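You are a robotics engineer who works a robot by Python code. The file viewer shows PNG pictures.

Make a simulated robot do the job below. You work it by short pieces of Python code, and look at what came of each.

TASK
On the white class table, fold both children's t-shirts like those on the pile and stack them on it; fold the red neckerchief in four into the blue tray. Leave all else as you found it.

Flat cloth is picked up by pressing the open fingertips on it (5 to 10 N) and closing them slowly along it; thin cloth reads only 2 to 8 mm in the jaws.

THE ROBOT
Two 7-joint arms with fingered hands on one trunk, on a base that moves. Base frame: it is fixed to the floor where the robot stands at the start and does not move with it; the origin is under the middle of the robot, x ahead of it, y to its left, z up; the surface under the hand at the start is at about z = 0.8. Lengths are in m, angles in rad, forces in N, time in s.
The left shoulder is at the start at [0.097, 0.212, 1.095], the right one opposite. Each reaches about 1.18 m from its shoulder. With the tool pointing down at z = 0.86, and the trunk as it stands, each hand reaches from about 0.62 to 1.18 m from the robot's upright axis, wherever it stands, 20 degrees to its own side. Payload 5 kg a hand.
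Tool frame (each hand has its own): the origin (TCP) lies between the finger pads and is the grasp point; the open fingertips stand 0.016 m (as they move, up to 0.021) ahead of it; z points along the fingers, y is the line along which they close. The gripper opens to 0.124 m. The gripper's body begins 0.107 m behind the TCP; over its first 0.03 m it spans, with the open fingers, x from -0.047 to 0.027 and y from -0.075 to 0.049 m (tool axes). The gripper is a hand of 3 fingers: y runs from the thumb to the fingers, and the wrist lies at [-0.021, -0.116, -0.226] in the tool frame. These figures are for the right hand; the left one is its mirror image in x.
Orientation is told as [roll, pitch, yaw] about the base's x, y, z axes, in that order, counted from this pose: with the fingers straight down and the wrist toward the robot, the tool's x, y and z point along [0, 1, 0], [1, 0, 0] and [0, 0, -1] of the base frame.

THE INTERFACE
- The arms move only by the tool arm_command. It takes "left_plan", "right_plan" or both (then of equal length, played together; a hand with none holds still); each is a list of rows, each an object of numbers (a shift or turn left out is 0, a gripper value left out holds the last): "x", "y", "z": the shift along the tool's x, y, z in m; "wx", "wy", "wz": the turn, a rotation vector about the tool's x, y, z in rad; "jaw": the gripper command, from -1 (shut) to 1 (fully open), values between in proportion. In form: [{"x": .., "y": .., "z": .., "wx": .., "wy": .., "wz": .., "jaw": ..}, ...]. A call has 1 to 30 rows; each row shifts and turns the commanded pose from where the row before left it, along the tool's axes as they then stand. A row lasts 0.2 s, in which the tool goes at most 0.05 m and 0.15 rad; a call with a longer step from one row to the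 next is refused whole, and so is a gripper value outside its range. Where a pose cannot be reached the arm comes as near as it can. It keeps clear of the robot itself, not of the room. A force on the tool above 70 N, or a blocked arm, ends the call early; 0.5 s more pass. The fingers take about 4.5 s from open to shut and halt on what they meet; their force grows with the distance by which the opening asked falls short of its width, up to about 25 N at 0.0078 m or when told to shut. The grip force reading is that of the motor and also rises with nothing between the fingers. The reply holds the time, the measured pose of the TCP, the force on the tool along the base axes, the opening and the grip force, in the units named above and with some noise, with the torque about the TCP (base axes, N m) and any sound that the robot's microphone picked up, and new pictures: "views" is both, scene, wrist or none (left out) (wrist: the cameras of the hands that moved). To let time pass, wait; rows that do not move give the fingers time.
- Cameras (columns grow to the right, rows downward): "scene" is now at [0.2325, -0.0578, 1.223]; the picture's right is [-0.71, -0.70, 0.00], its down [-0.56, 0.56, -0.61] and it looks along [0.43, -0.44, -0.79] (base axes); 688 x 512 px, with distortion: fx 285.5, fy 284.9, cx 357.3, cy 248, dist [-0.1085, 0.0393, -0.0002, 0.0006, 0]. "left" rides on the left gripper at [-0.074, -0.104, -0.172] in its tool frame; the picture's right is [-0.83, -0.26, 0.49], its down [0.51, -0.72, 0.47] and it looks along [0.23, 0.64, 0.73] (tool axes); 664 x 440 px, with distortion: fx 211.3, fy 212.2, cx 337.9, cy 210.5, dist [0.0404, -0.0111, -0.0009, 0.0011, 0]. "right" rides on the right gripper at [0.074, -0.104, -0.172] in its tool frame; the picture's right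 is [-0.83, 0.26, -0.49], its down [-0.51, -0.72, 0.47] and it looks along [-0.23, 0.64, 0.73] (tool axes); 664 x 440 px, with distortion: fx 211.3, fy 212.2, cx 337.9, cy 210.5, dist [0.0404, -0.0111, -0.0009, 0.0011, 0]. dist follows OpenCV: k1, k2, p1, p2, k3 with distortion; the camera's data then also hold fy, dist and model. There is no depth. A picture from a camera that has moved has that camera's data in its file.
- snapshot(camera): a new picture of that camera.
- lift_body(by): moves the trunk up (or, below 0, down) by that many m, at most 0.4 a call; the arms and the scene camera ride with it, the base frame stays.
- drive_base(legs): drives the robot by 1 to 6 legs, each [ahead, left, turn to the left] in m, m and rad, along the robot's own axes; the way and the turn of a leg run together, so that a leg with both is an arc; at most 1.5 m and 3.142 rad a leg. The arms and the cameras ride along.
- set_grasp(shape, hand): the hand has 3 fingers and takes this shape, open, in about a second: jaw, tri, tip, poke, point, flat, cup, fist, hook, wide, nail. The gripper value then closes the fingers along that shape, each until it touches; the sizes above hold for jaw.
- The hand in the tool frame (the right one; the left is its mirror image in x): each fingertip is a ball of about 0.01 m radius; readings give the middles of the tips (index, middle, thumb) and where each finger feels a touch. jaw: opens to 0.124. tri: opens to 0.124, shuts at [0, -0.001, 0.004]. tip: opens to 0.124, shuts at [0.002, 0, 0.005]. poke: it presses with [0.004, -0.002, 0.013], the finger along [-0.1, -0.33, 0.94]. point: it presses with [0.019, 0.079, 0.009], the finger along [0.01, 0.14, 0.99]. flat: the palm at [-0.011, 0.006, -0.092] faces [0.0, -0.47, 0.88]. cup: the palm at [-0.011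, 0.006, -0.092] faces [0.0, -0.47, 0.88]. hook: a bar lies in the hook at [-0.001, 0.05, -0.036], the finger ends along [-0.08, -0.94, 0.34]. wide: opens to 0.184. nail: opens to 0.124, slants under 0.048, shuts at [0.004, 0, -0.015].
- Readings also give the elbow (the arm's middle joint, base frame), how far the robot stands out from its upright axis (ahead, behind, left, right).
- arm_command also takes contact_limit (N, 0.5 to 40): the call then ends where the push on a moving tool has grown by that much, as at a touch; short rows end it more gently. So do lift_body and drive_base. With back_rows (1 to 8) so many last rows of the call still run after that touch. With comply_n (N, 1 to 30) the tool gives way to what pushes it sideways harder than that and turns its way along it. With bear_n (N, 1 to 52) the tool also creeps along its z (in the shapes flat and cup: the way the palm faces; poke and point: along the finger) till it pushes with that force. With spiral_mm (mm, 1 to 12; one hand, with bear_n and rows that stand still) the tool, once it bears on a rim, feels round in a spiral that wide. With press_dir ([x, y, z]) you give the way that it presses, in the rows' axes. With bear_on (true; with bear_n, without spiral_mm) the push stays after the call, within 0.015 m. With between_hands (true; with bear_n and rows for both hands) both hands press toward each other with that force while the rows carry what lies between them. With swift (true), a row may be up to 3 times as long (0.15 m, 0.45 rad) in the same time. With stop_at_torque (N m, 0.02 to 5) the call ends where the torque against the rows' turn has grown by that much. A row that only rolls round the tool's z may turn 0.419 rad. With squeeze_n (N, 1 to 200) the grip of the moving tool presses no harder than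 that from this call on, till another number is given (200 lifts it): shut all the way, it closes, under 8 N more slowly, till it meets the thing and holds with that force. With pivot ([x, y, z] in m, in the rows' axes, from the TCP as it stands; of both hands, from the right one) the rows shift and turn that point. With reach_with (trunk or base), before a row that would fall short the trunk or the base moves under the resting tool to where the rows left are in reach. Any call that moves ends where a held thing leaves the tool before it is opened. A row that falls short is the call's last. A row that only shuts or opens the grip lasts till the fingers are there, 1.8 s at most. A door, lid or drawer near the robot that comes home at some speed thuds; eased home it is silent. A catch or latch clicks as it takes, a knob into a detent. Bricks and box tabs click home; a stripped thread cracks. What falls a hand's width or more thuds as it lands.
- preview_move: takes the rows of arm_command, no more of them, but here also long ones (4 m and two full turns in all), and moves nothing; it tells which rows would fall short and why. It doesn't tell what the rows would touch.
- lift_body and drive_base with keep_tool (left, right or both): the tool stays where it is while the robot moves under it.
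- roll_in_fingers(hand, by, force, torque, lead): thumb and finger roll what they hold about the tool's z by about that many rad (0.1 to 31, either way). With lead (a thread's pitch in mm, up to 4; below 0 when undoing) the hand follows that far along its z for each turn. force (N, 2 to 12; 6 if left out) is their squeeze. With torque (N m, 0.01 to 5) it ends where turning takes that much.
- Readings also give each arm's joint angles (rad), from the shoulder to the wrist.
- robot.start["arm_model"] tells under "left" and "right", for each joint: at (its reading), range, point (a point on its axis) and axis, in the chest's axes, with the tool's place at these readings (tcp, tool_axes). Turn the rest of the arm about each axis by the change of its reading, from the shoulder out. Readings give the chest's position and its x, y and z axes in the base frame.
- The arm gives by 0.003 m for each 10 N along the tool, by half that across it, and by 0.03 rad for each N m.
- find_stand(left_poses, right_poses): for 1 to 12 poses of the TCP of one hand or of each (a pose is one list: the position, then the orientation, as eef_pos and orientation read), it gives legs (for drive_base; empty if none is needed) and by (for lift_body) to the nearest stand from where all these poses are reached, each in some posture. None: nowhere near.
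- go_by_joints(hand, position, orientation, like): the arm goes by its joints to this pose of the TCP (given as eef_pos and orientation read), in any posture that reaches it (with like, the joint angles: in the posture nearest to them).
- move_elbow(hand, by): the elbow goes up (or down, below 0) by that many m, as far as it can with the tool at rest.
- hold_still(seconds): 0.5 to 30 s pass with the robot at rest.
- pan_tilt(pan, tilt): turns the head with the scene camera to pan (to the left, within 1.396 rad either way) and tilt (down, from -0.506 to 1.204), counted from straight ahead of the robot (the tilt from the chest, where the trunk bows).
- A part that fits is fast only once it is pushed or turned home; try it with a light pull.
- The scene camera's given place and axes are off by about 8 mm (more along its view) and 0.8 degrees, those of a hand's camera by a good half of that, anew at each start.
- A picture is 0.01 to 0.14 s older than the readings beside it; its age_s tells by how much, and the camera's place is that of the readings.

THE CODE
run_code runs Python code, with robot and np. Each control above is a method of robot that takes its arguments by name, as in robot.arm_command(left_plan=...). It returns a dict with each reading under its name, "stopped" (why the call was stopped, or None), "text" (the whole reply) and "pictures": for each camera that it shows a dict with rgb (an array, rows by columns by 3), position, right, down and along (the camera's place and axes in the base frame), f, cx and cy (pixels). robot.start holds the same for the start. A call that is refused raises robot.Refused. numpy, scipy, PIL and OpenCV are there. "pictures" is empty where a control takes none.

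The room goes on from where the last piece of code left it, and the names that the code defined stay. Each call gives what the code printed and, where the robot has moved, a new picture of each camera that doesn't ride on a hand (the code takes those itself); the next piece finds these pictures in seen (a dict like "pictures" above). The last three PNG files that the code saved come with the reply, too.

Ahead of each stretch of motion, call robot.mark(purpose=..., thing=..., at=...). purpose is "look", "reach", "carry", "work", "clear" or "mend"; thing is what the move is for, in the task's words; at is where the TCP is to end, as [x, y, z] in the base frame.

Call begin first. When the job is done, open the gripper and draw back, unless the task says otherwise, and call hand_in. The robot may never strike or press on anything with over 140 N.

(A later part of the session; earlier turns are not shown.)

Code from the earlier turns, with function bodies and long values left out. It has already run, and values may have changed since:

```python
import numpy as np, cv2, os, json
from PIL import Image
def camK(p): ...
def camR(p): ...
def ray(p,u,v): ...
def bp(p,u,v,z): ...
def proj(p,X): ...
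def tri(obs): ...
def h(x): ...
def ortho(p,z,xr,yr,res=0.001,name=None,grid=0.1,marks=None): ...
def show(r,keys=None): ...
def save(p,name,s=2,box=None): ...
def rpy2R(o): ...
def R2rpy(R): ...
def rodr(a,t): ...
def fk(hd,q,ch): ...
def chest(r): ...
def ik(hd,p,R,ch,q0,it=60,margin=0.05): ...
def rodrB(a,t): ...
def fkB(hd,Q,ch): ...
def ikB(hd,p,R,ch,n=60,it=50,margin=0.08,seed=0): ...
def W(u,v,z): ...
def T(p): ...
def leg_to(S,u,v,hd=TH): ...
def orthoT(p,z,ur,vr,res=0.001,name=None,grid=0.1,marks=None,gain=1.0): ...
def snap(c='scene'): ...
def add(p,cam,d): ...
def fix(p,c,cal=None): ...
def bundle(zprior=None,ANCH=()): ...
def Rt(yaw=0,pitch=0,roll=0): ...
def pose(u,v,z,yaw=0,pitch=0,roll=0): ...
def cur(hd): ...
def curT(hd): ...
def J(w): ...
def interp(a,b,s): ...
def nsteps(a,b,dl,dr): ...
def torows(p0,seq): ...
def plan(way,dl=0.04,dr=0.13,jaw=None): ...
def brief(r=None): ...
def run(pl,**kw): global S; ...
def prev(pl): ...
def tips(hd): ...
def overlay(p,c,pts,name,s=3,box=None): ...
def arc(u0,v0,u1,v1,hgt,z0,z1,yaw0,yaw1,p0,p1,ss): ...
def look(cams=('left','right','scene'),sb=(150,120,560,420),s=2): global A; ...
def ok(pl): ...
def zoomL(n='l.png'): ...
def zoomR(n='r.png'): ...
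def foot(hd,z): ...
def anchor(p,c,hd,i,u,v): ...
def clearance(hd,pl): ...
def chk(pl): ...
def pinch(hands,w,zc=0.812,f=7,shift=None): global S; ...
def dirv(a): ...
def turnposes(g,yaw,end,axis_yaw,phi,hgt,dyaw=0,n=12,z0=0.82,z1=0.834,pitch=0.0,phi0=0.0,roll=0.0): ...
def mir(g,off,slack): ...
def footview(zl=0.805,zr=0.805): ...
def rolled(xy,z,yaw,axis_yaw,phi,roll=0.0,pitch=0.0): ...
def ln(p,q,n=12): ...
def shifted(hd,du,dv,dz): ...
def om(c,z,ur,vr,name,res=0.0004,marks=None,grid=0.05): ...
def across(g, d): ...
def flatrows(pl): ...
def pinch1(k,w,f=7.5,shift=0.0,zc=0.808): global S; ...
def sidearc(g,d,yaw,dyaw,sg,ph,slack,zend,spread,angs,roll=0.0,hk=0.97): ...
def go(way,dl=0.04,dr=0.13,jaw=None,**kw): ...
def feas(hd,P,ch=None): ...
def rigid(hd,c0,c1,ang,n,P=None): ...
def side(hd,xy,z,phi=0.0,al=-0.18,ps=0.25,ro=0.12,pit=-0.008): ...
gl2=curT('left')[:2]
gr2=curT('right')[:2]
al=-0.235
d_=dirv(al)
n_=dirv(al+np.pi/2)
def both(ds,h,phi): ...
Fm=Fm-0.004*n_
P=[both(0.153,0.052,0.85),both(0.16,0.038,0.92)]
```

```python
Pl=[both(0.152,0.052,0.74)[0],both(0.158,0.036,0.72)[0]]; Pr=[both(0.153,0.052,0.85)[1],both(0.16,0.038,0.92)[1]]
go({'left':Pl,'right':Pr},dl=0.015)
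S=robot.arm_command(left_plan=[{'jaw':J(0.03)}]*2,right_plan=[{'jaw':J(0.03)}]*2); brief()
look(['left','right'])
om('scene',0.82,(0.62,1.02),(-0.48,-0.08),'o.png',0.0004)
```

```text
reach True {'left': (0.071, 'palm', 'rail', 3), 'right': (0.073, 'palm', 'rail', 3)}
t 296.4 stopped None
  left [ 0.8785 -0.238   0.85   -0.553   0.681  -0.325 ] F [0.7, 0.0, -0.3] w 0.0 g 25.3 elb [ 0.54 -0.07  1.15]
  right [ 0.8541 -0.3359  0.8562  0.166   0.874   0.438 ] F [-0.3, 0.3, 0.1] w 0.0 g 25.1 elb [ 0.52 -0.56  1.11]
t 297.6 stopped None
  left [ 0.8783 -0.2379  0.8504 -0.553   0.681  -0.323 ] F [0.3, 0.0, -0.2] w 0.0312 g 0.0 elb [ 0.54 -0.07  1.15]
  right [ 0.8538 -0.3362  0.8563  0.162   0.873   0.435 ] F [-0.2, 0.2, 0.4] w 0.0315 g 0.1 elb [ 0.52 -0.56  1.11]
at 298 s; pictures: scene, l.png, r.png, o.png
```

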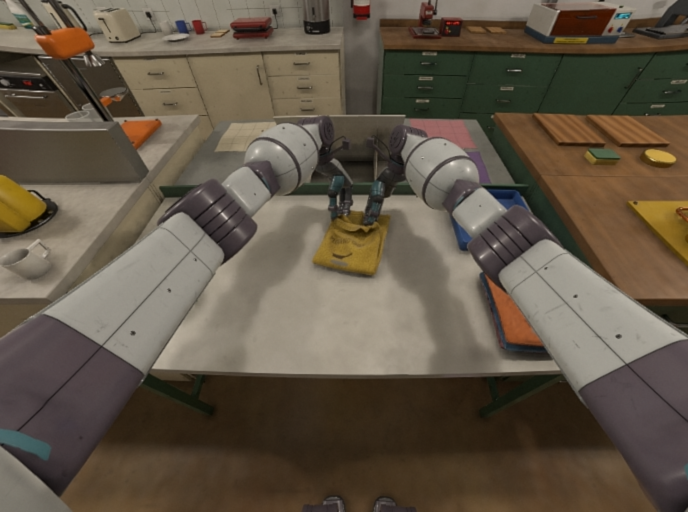

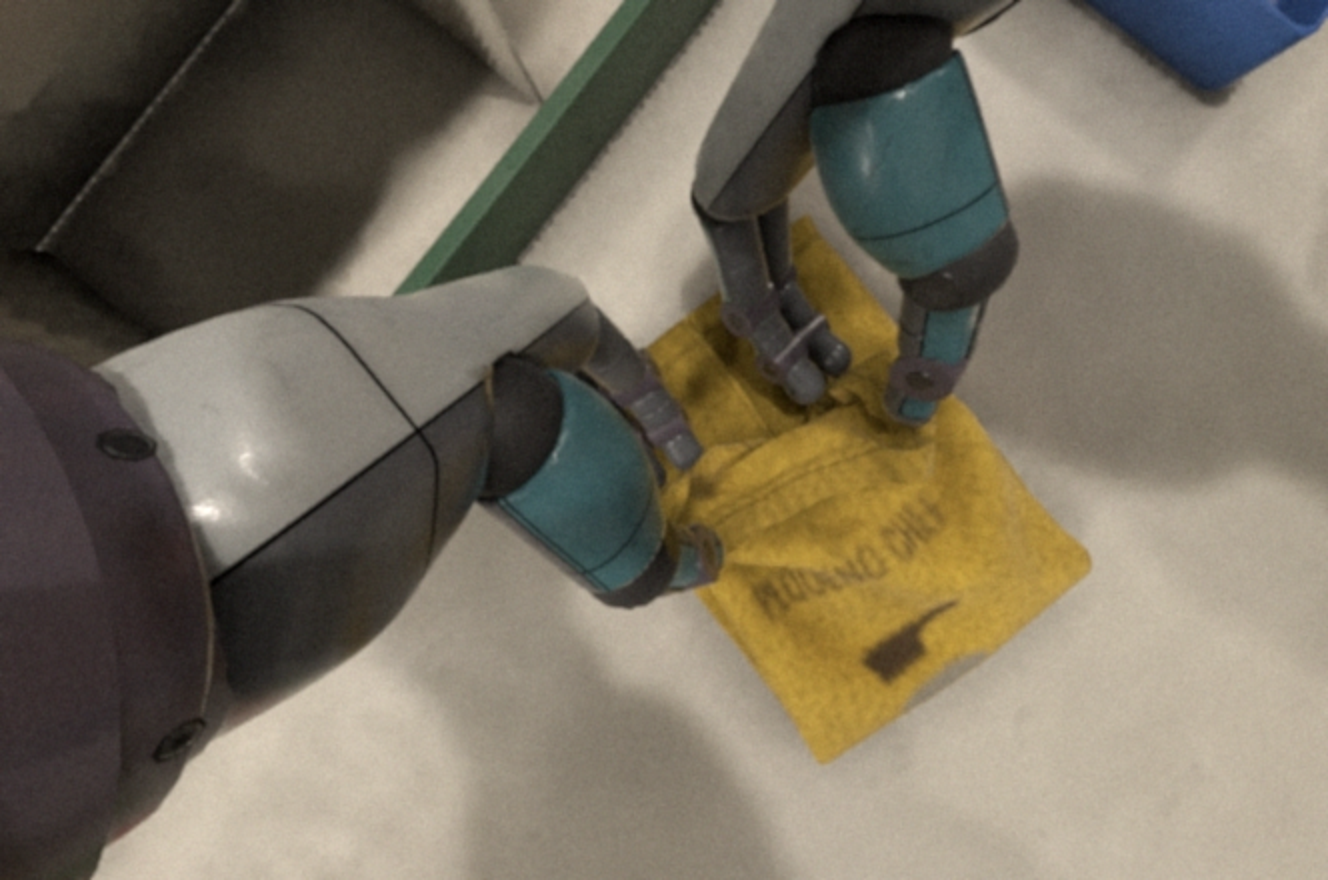

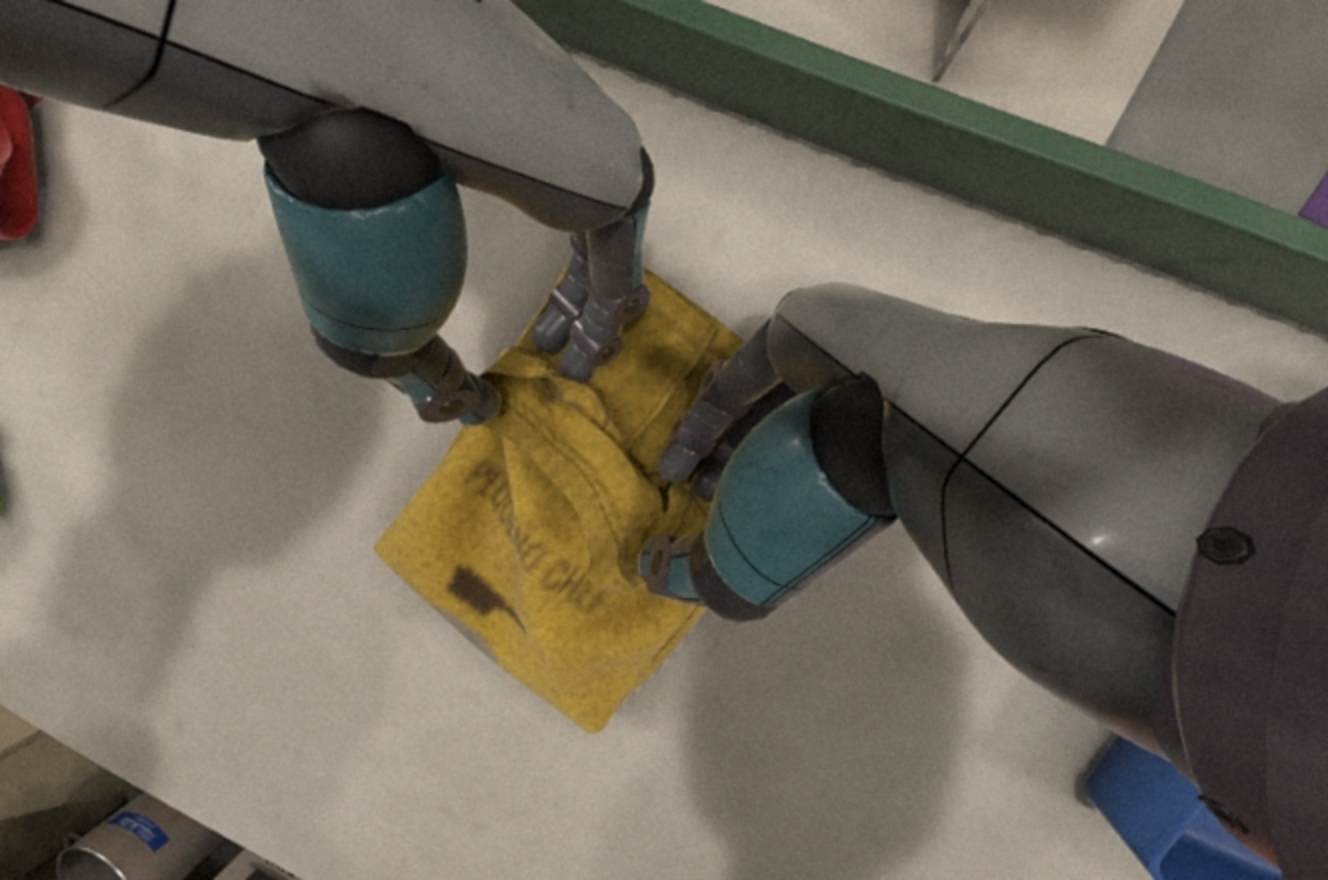

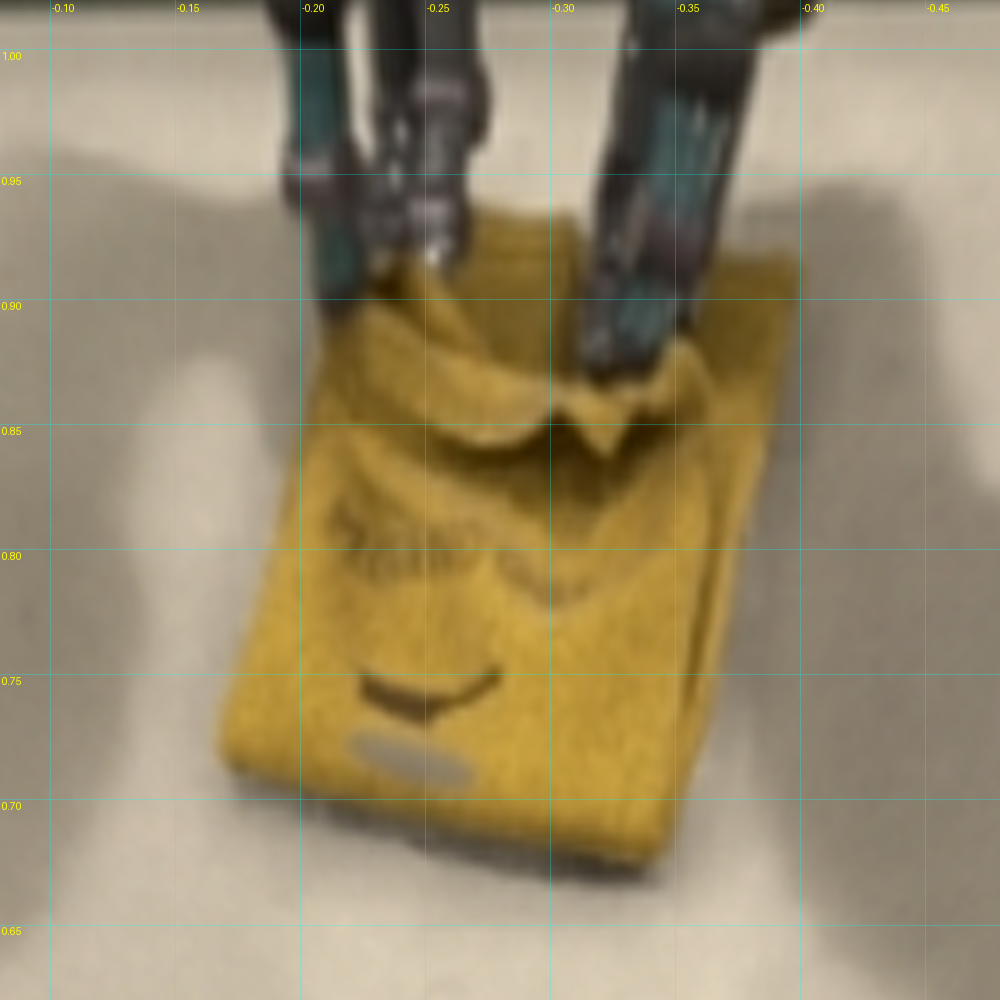

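```python
for z in (0.825,0.84):
    ims=[]
    for c in ('left','right','scene'):
        om(c,z,(0.74,0.96),(-0.40,-0.18),'t.png',0.0004,grid=0.02,marks=[t[:2] for t in tips('left')]+[t[:2] for t in tips('right')]); ims.append(np.array(Image.open('t.png').convert('RGB')))
    Image.fromarray(np.hstack(ims)).save(f'z{z}.png')
print(tips('left'),tips('right'))
```

```text
[[ 0.8881 -0.2563  0.8338]
 [ 0.8963 -0.2336  0.8268]
 [ 0.8592 -0.2275  0.8644]] [[ 0.8676 -0.3239  0.8363]
 [ 0.8637 -0.3466  0.83  ]
 [ 0.8349 -0.3383  0.8738]]
at 298 s; pictures: z0.825.png, t.png, z0.84.png
```

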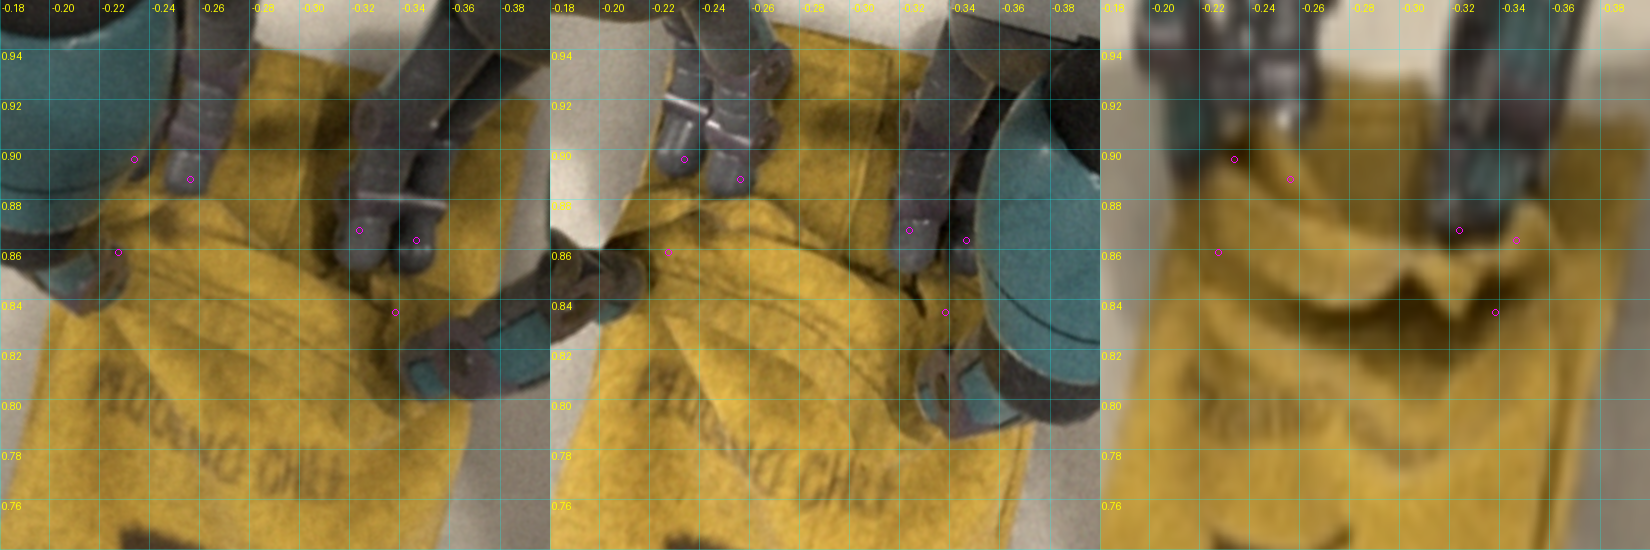

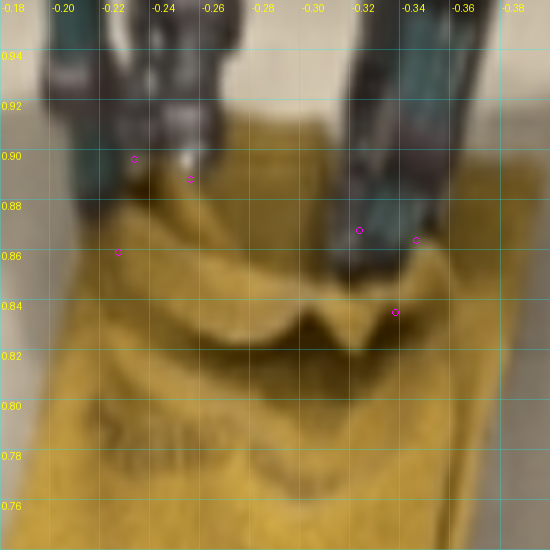

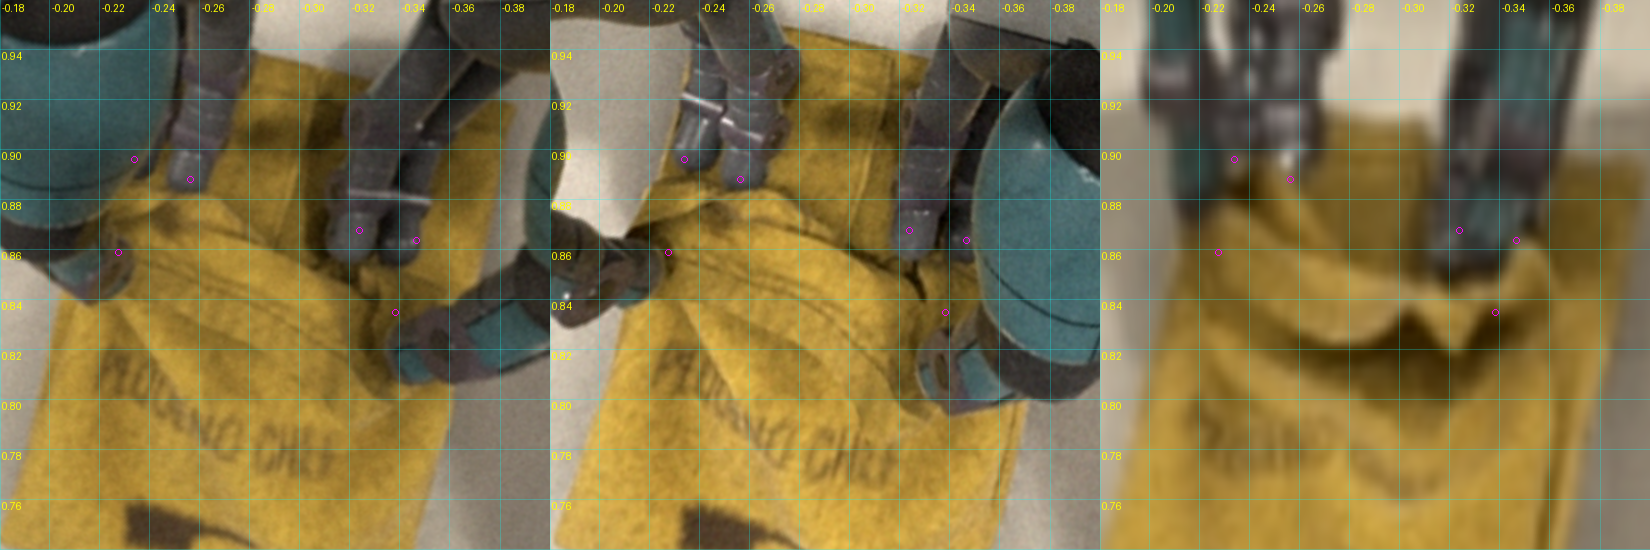

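```python
def at_thumb(hd,xy,z,phi,al_=None):
    p,R=side(hd,xy,z,phi,al if al_ is None else al_); t=np.array(S[hd+'_fingertips'][2]); return (p-R@t,R)
tl=np.array([0.822,-0.229]); tr=np.array([0.790,-0.312])
way={'left':[at_thumb('left',tl+0.02*d_,0.878,0.3),at_thumb('left',tl,0.864,-0.2),at_thumb('left',tl,0.840,-0.25),at_thumb('left',tl+0.06*d_,0.836,-0.25),at_thumb('left',tl+0.115*d_,0.831,-0.25)],
     'right':[at_thumb('right',tr+0.025*d_,0.888,0.4),at_thumb('right',tr,0.868,-0.2),at_thumb('right',tr,0.841,-0.25),at_thumb('right',tr+0.065*d_,0.838,-0.25),at_thumb('right',tr+0.13*d_,0.833,-0.25)]}
robot.mark(purpose='work',thing='yellow t-shirt',at=[float(x) for x in way['left'][-1][0]])
go(way,dl=[0.02,0.02,0.012,0.011,0.011],dr=0.14)
look(['left','right'])
om('scene',0.82,(0.62,1.02),(-0.48,-0.08),'o.png',0.0004)
```

```text
reach True {'left': (0.091, 'palm', 'rail', 0), 'right': (0.072, 'elbow', 'pile', 11)}
t 303.8 stopped None
  left [ 0.956  -0.2671  0.8401 -0.491  -0.25   -0.058 ] F [-0.1, 0.0, -0.7] w 0.0312 g 0.0 elb [0.45 0.07 1.04]
  right [ 0.9404 -0.3414  0.8419  0.019  -0.249   0.056 ] F [0.3, 0.4, 0.5] w 0.0315 g 0.1 elb [ 0.45 -0.68  1.04]
at 304 s; pictures: scene, l.png, r.png, o.png
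```

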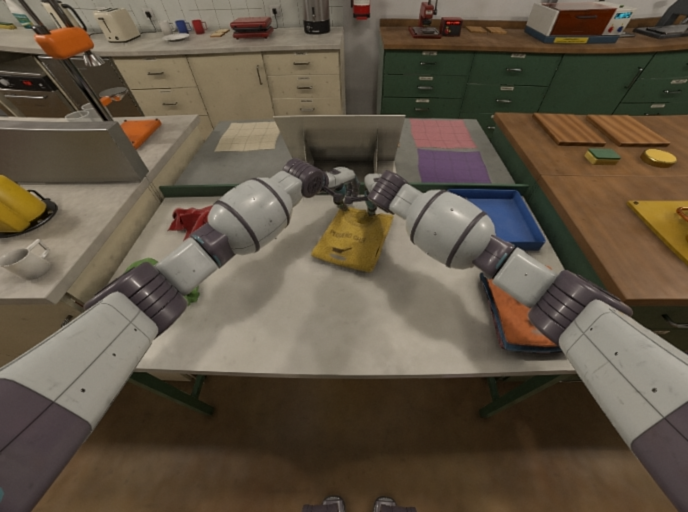

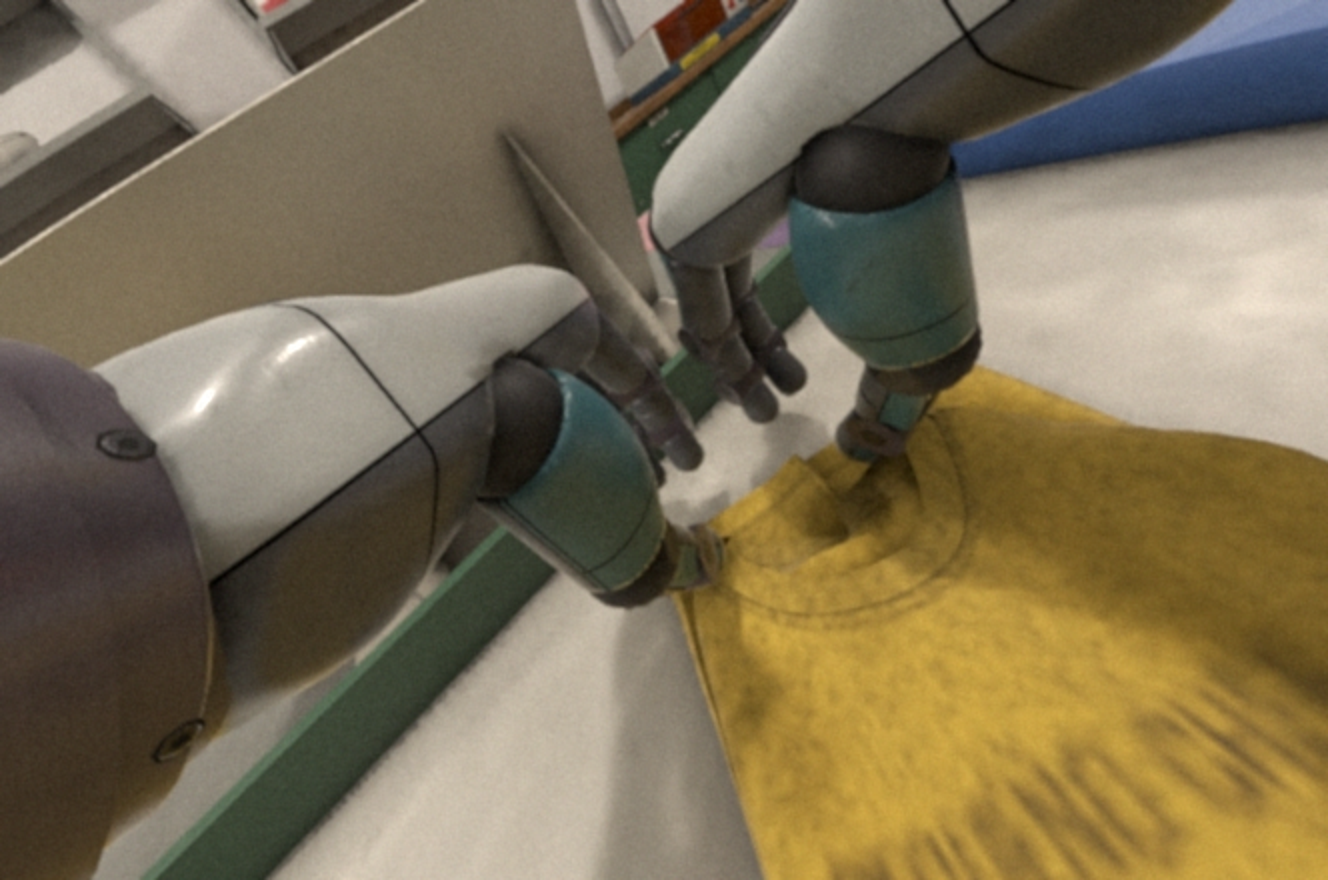

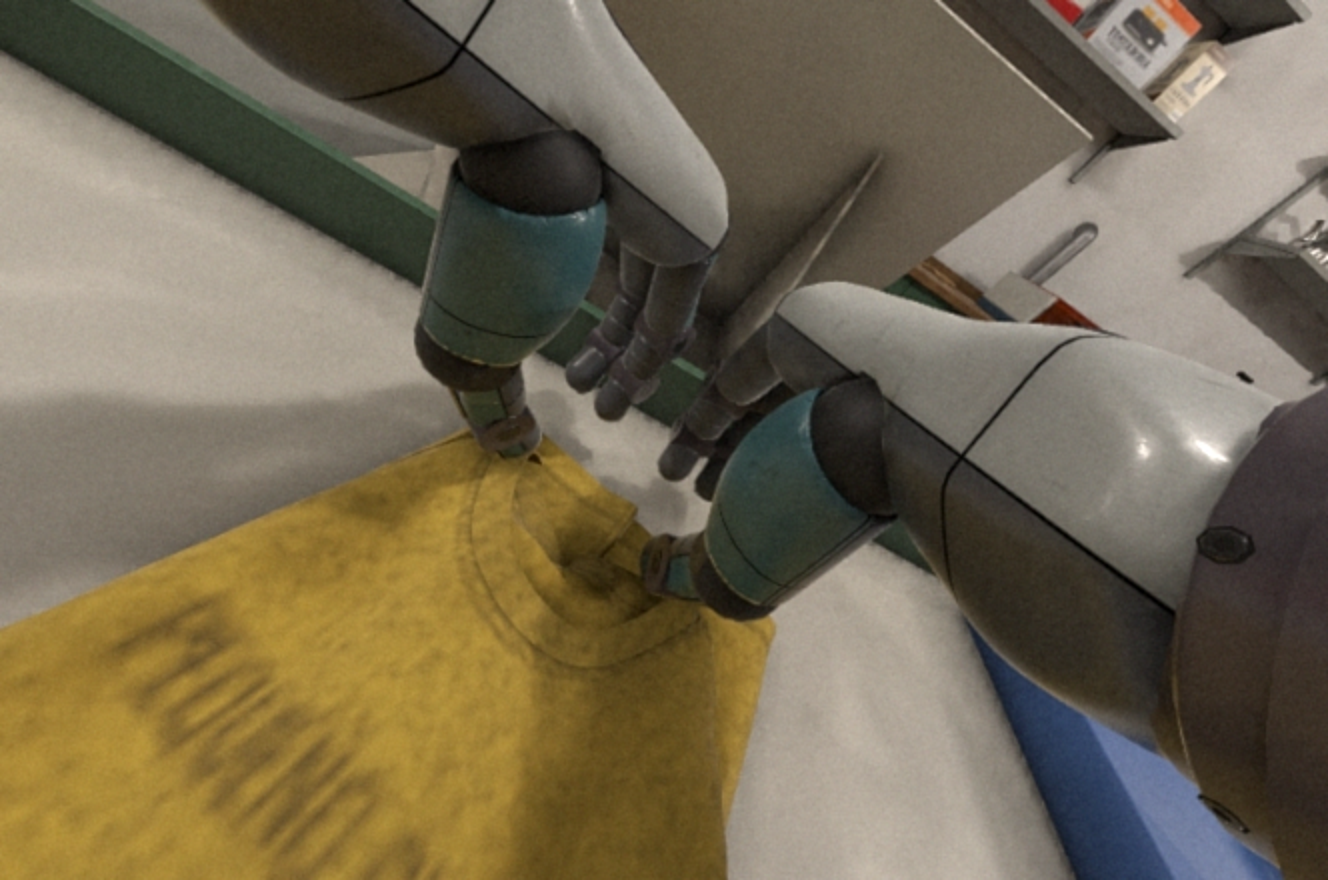

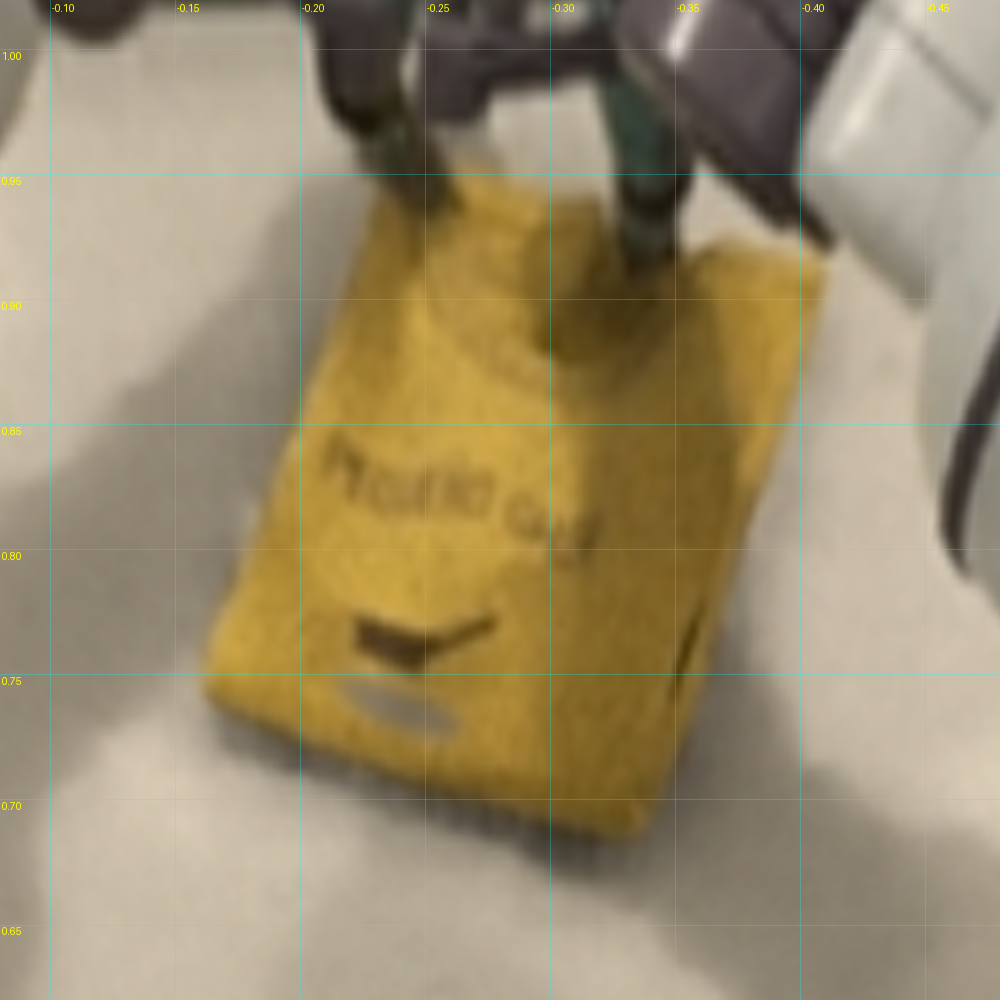

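```python
om('scene',0.86,(0.40,0.80),(-0.93,-0.55),'o.png',0.0004)
for ps in (0.25,0.4):
  for (u,z,ph) in ((0.66,1.08,-0.2),(0.60,1.0,-0.2),(0.52,0.90,0),(0.52,0.90,0.15)):
    print(ps,u,z,ph,feas('left',side('left',(u,-0.668),z,ph,0,ps)),feas('right',side('right',(u,-0.798),z,ph,0,ps)))
print(T(S['chest position']))
```

```text
0.25 0.66 1.08 -0.2 (0.35, array([ 0.55, -0.16,  1.21])) (0.5, array([ 0.1 , -1.  ,  1.34]))
0.25 0.6 1.0 -0.2 (0.34, array([ 0.53, -0.16,  1.13])) (0.41, array([ 0.09, -0.99,  1.42]))
0.25 0.52 0.9 0 (0.34, array([ 0.53, -0.16,  1.12])) (0.41, array([-0.01, -0.96,  1.16]))
0.25 0.52 0.9 0.15 (0.35, array([ 0.53, -0.16,  1.12])) (0.45, array([ 0.02, -0.97,  1.15]))
0.4 0.66 1.08 -0.2 (0.39, array([ 0.57, -0.14,  1.31])) (0.55, array([ 0.1 , -1.  ,  1.29]))
0.4 0.6 1.0 -0.2 (0.37, array([ 0.56, -0.15,  1.23])) (0.46, array([ 0.04, -0.99,  1.25]))
0.4 0.52 0.9 0 (0.36, array([ 0.45, -0.15,  1.  ])) (0.45, array([-0.  , -0.97,  1.18]))
0.4 0.52 0.9 0.15 (0.38, array([ 0.53, -0.14,  1.12])) (0.5, array([ 0.03, -0.97,  1.17]))
[ 0.07415194 -0.30972197  1.3259    ]
at 304 s; pictures: o.png
```

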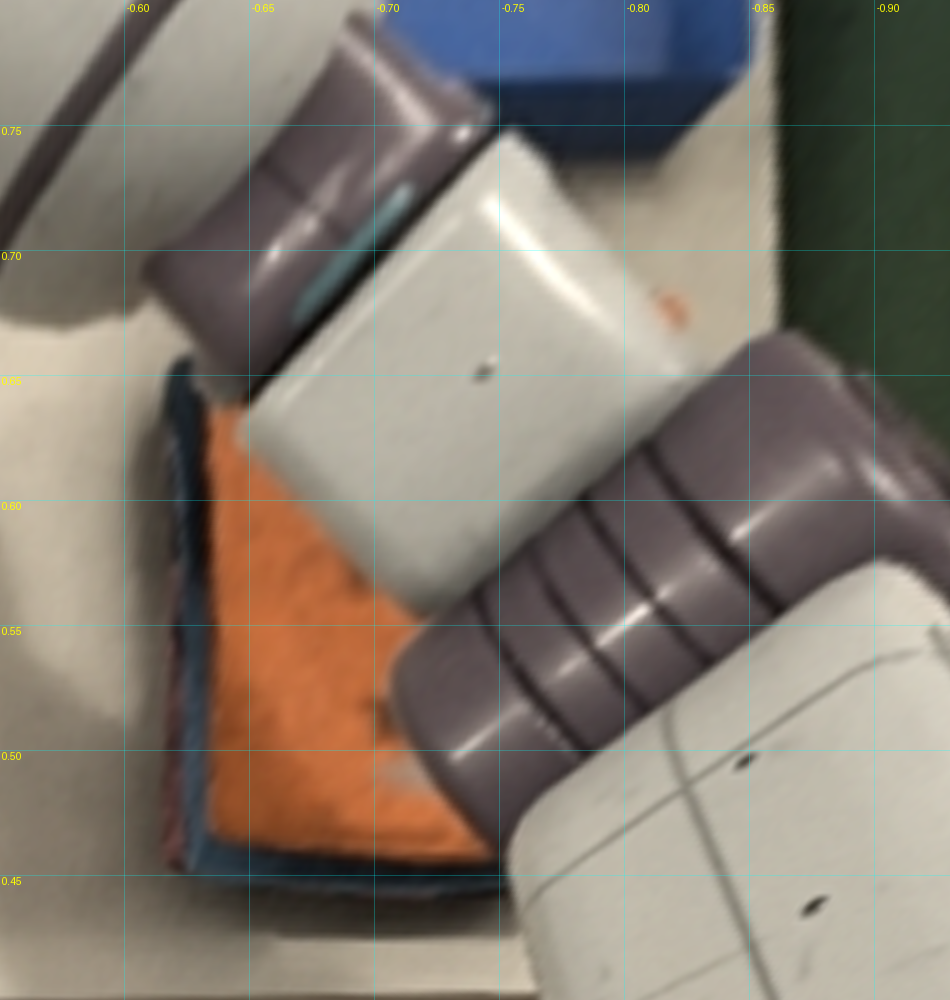

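```python
al=-0.325; d_=dirv(al); n_=dirv(al+np.pi/2); Fc=np.array([0.713,-0.25])
gl=Fc+0.041*d_+0.062*n_; gr=Fc+0.041*d_-0.062*n_
robot.mark(purpose='reach',thing='yellow t-shirt',at=[float(x) for x in W(*gl,0.82)])
go({'left':[shifted('left',0,0.005,0.035),side('left',gl+0.03*d_,0.885,0,al),side('left',gl,0.862,0,al)],'right':[shifted('right',0,-0.005,0.035),side('right',gr+0.03*d_,0.887,0,al),side('right',gr,0.864,0,al)]},dl=[0.02,0.04,0.02],jaw={'left':J(0.036),'right':J(0.036)})
look(['left','right'])
mk=[t[:2] for t in tips('left')]+[t[:2] for t in tips('right')]
ims=[]
for c in ('left','right'):
    om(c,0.818,(0.64,0.86),(-0.40,-0.12),'t.png',0.0004,grid=0.02,marks=mk); ims.append(np.array(Image.open('t.png').convert('RGB')))
Image.fromarray(np.hstack(ims)).save('t.png')
```

```text
reach True {'left': (0.112, 'palm', 'rail', 0), 'right': (0.082, 'elbow', 'pile', 8)}
t 306.2 stopped None
  left [ 0.7711 -0.2045  0.8618 -0.576  -0.007  -0.121 ] F [0.3, -0.6, -0.2] w 0.0357 g 0.1 elb [0.37 0.2  1.06]
  right [ 0.7313 -0.3224  0.8641 -0.07   -0.01    0.117 ] F [0.0, -0.1, 0.0] w 0.0361 g 0.1 elb [ 0.39 -0.74  1.01]
at 306 s; pictures: scene, l.png, r.png, t.png
```

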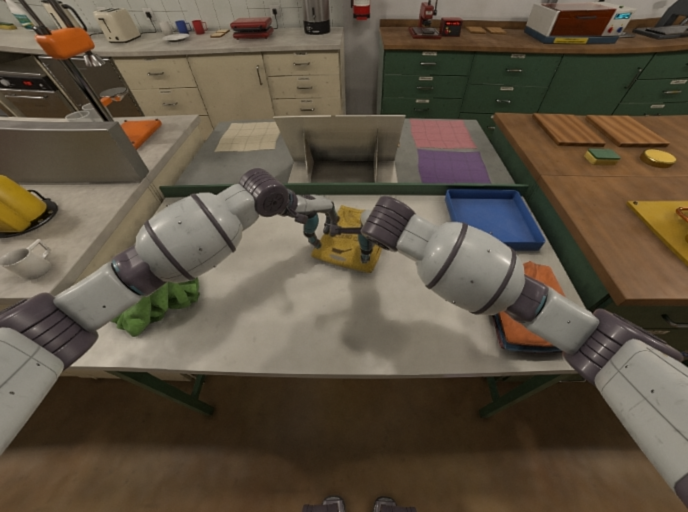

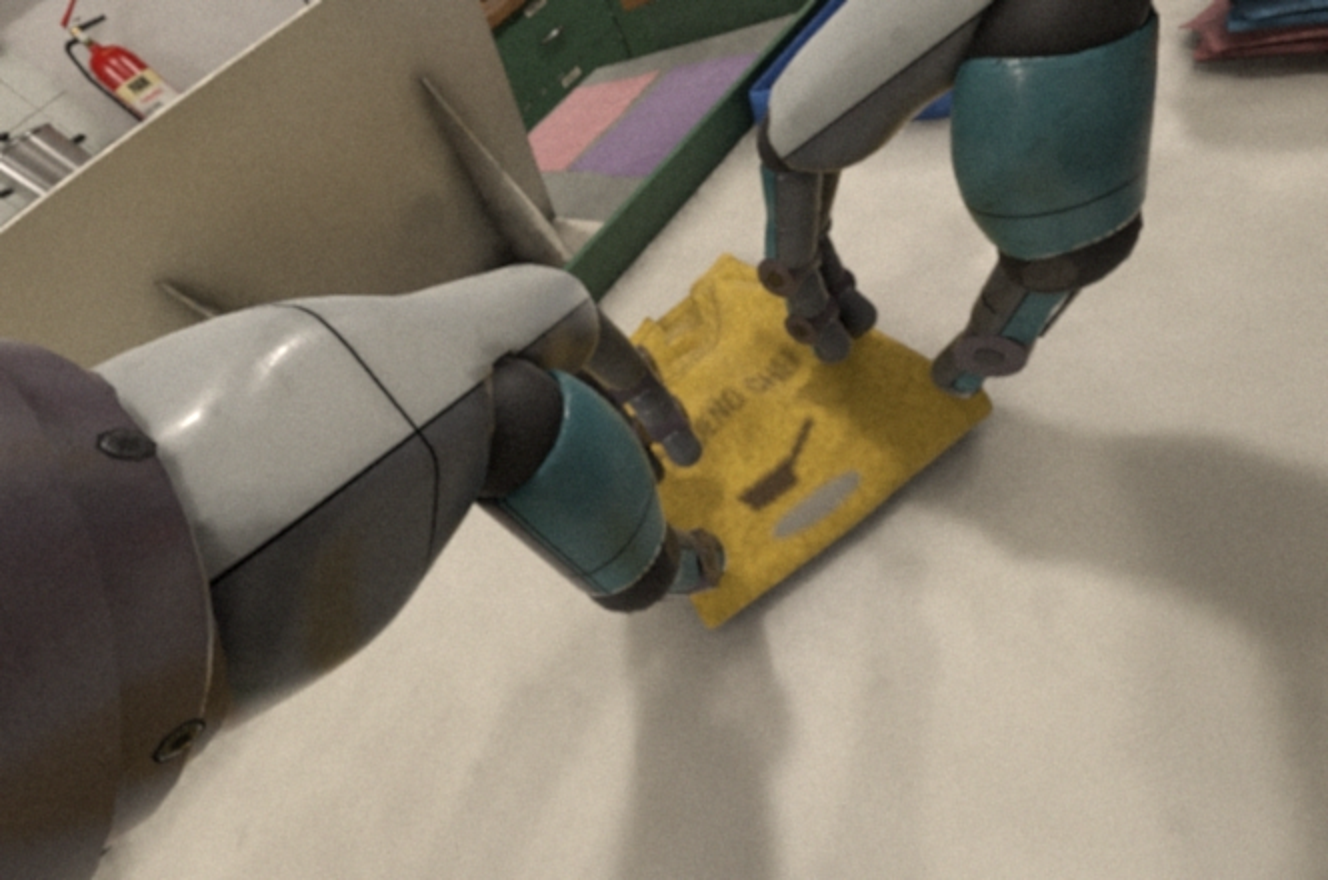

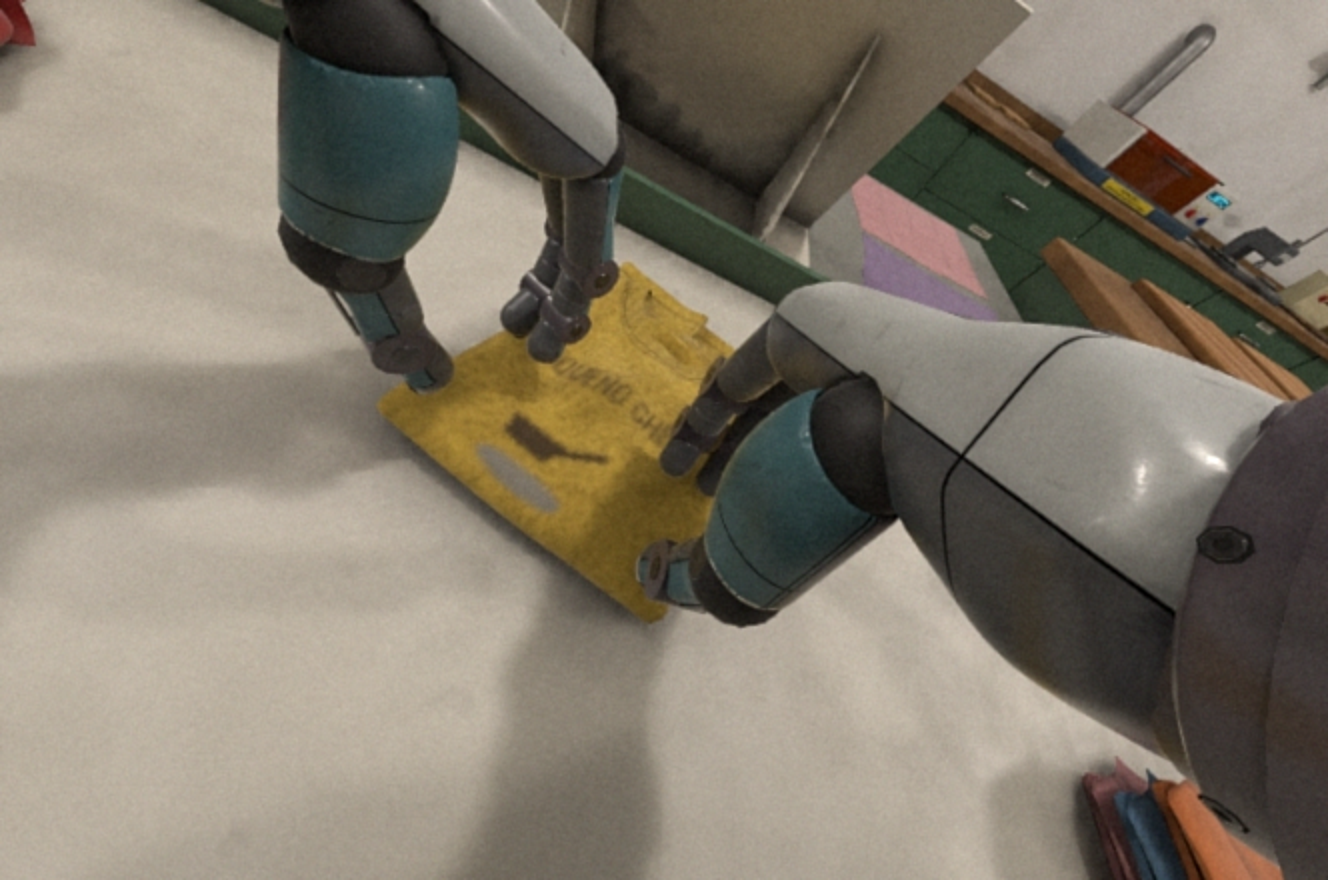

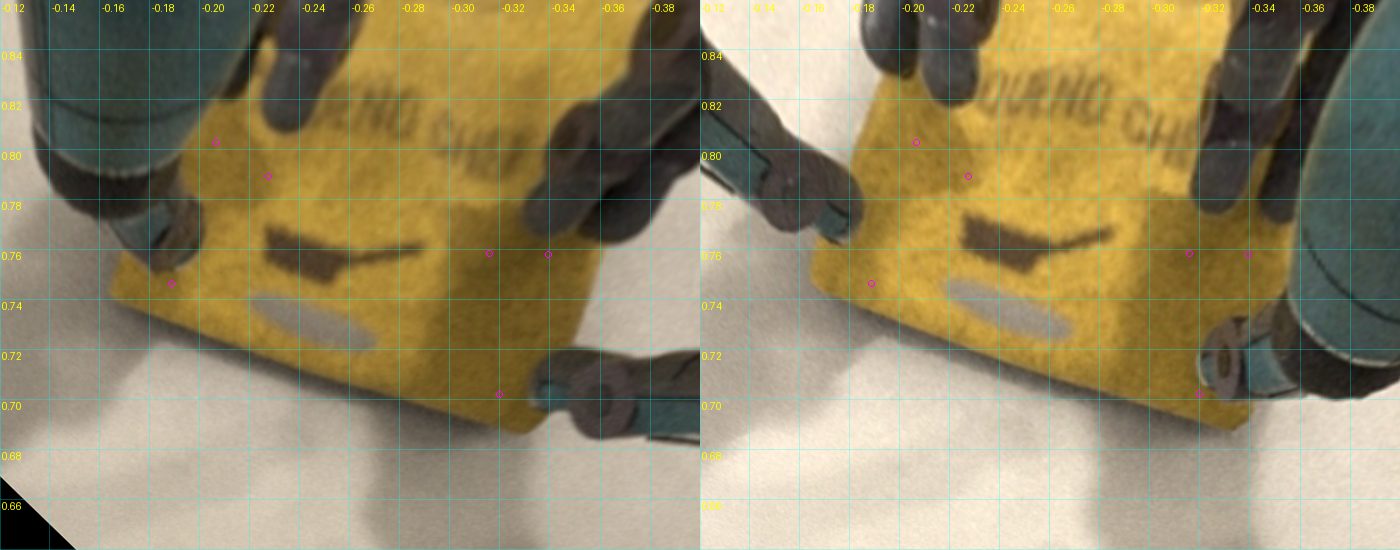

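```python
go({'left':[side('left',gl+0.002*d_,0.838,0,al)],'right':[side('right',gr+0.002*d_,0.84,0,al)]},dl=0.012)
pinch(['left','right'],0.036,zc=0.812,f=8,shift={'left':0.014,'right':0.014})
robot.mark(purpose='carry',thing='yellow t-shirt',at=[float(x) for x in W(0.52,-0.668,0.89)])
gl2=curT('left')[:2]; gr2=curT('right')[:2]
go({'left':[side('left',gl2,0.91,-0.1,al)],'right':[side('right',gr2,0.913,-0.1,al)]},dl=0.018)
look(['left','right','scene'])
```

```text
reach True {'left': (0.115, 'palm', 'table', 2), 'right': (0.077, 'elbow', 'pile', 2)}
t 307.3 stopped None
  left [ 0.774  -0.2047  0.8392 -0.576  -0.007  -0.121 ] F [0.4, -0.1, -0.3] w 0.0357 g 0.1 elb [0.37 0.19 1.05]
  right [ 0.7343 -0.3225  0.8409 -0.079  -0.008   0.126 ] F [-0.2, 0.0, 0.6] w 0.0361 g 0.1 elb [ 0.38 -0.74  1.  ]
t 308.9 stopped stopped in row 5 (right hand): the force on the tool changed by as much as was asked; the commanded pose now lies on the row's line, as far along as the tool got
  left [ 0.7739 -0.2047  0.8286 -0.576  -0.007  -0.121 ] F [0.0, 0.1, 0.0] w 0.0357 g 0.1 elb [0.37 0.19 1.05]
  right [ 0.7343 -0.3225  0.8313 -0.079  -0.012   0.126 ] F [-0.3, -0.1, 2.9] w 0.0369 g 0.1 elb [ 0.38 -0.73  1.  ]
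t 312.3 stopped None
  left [ 0.784  -0.2146  0.8219 -0.576  -0.007  -0.121 ] F [-1.8, -0.5, 6.7] w 0.0 g 25.2 elb [0.37 0.18 1.04]
  right [ 0.7476 -0.3229  0.8285 -0.079  -0.012   0.128 ] F [-0.2, 1.6, 6.3] w 0.0004 g 24.7 elb [ 0.38 -0.73  1.  ]
reach True {'left': (0.116, 'palm', 'table', 0), 'right': (0.078, 'elbow', 'pile', 0)}
t 314.2 stopped None
  left [ 0.7851 -0.2133  0.9057 -0.578  -0.105  -0.096 ] F [0.0, -0.5, -0.5] w 0.0 g 25.5 elb [0.37 0.2  1.06]
  right [ 0.7485 -0.3221  0.9101 -0.074  -0.096   0.087 ] F [-0.1, -0.1, 0.2] w 0.0 g 24.6 elb [ 0.4  -0.73  1.02]
at 315 s; pictures: scene, l.png, r.png, a.png
```

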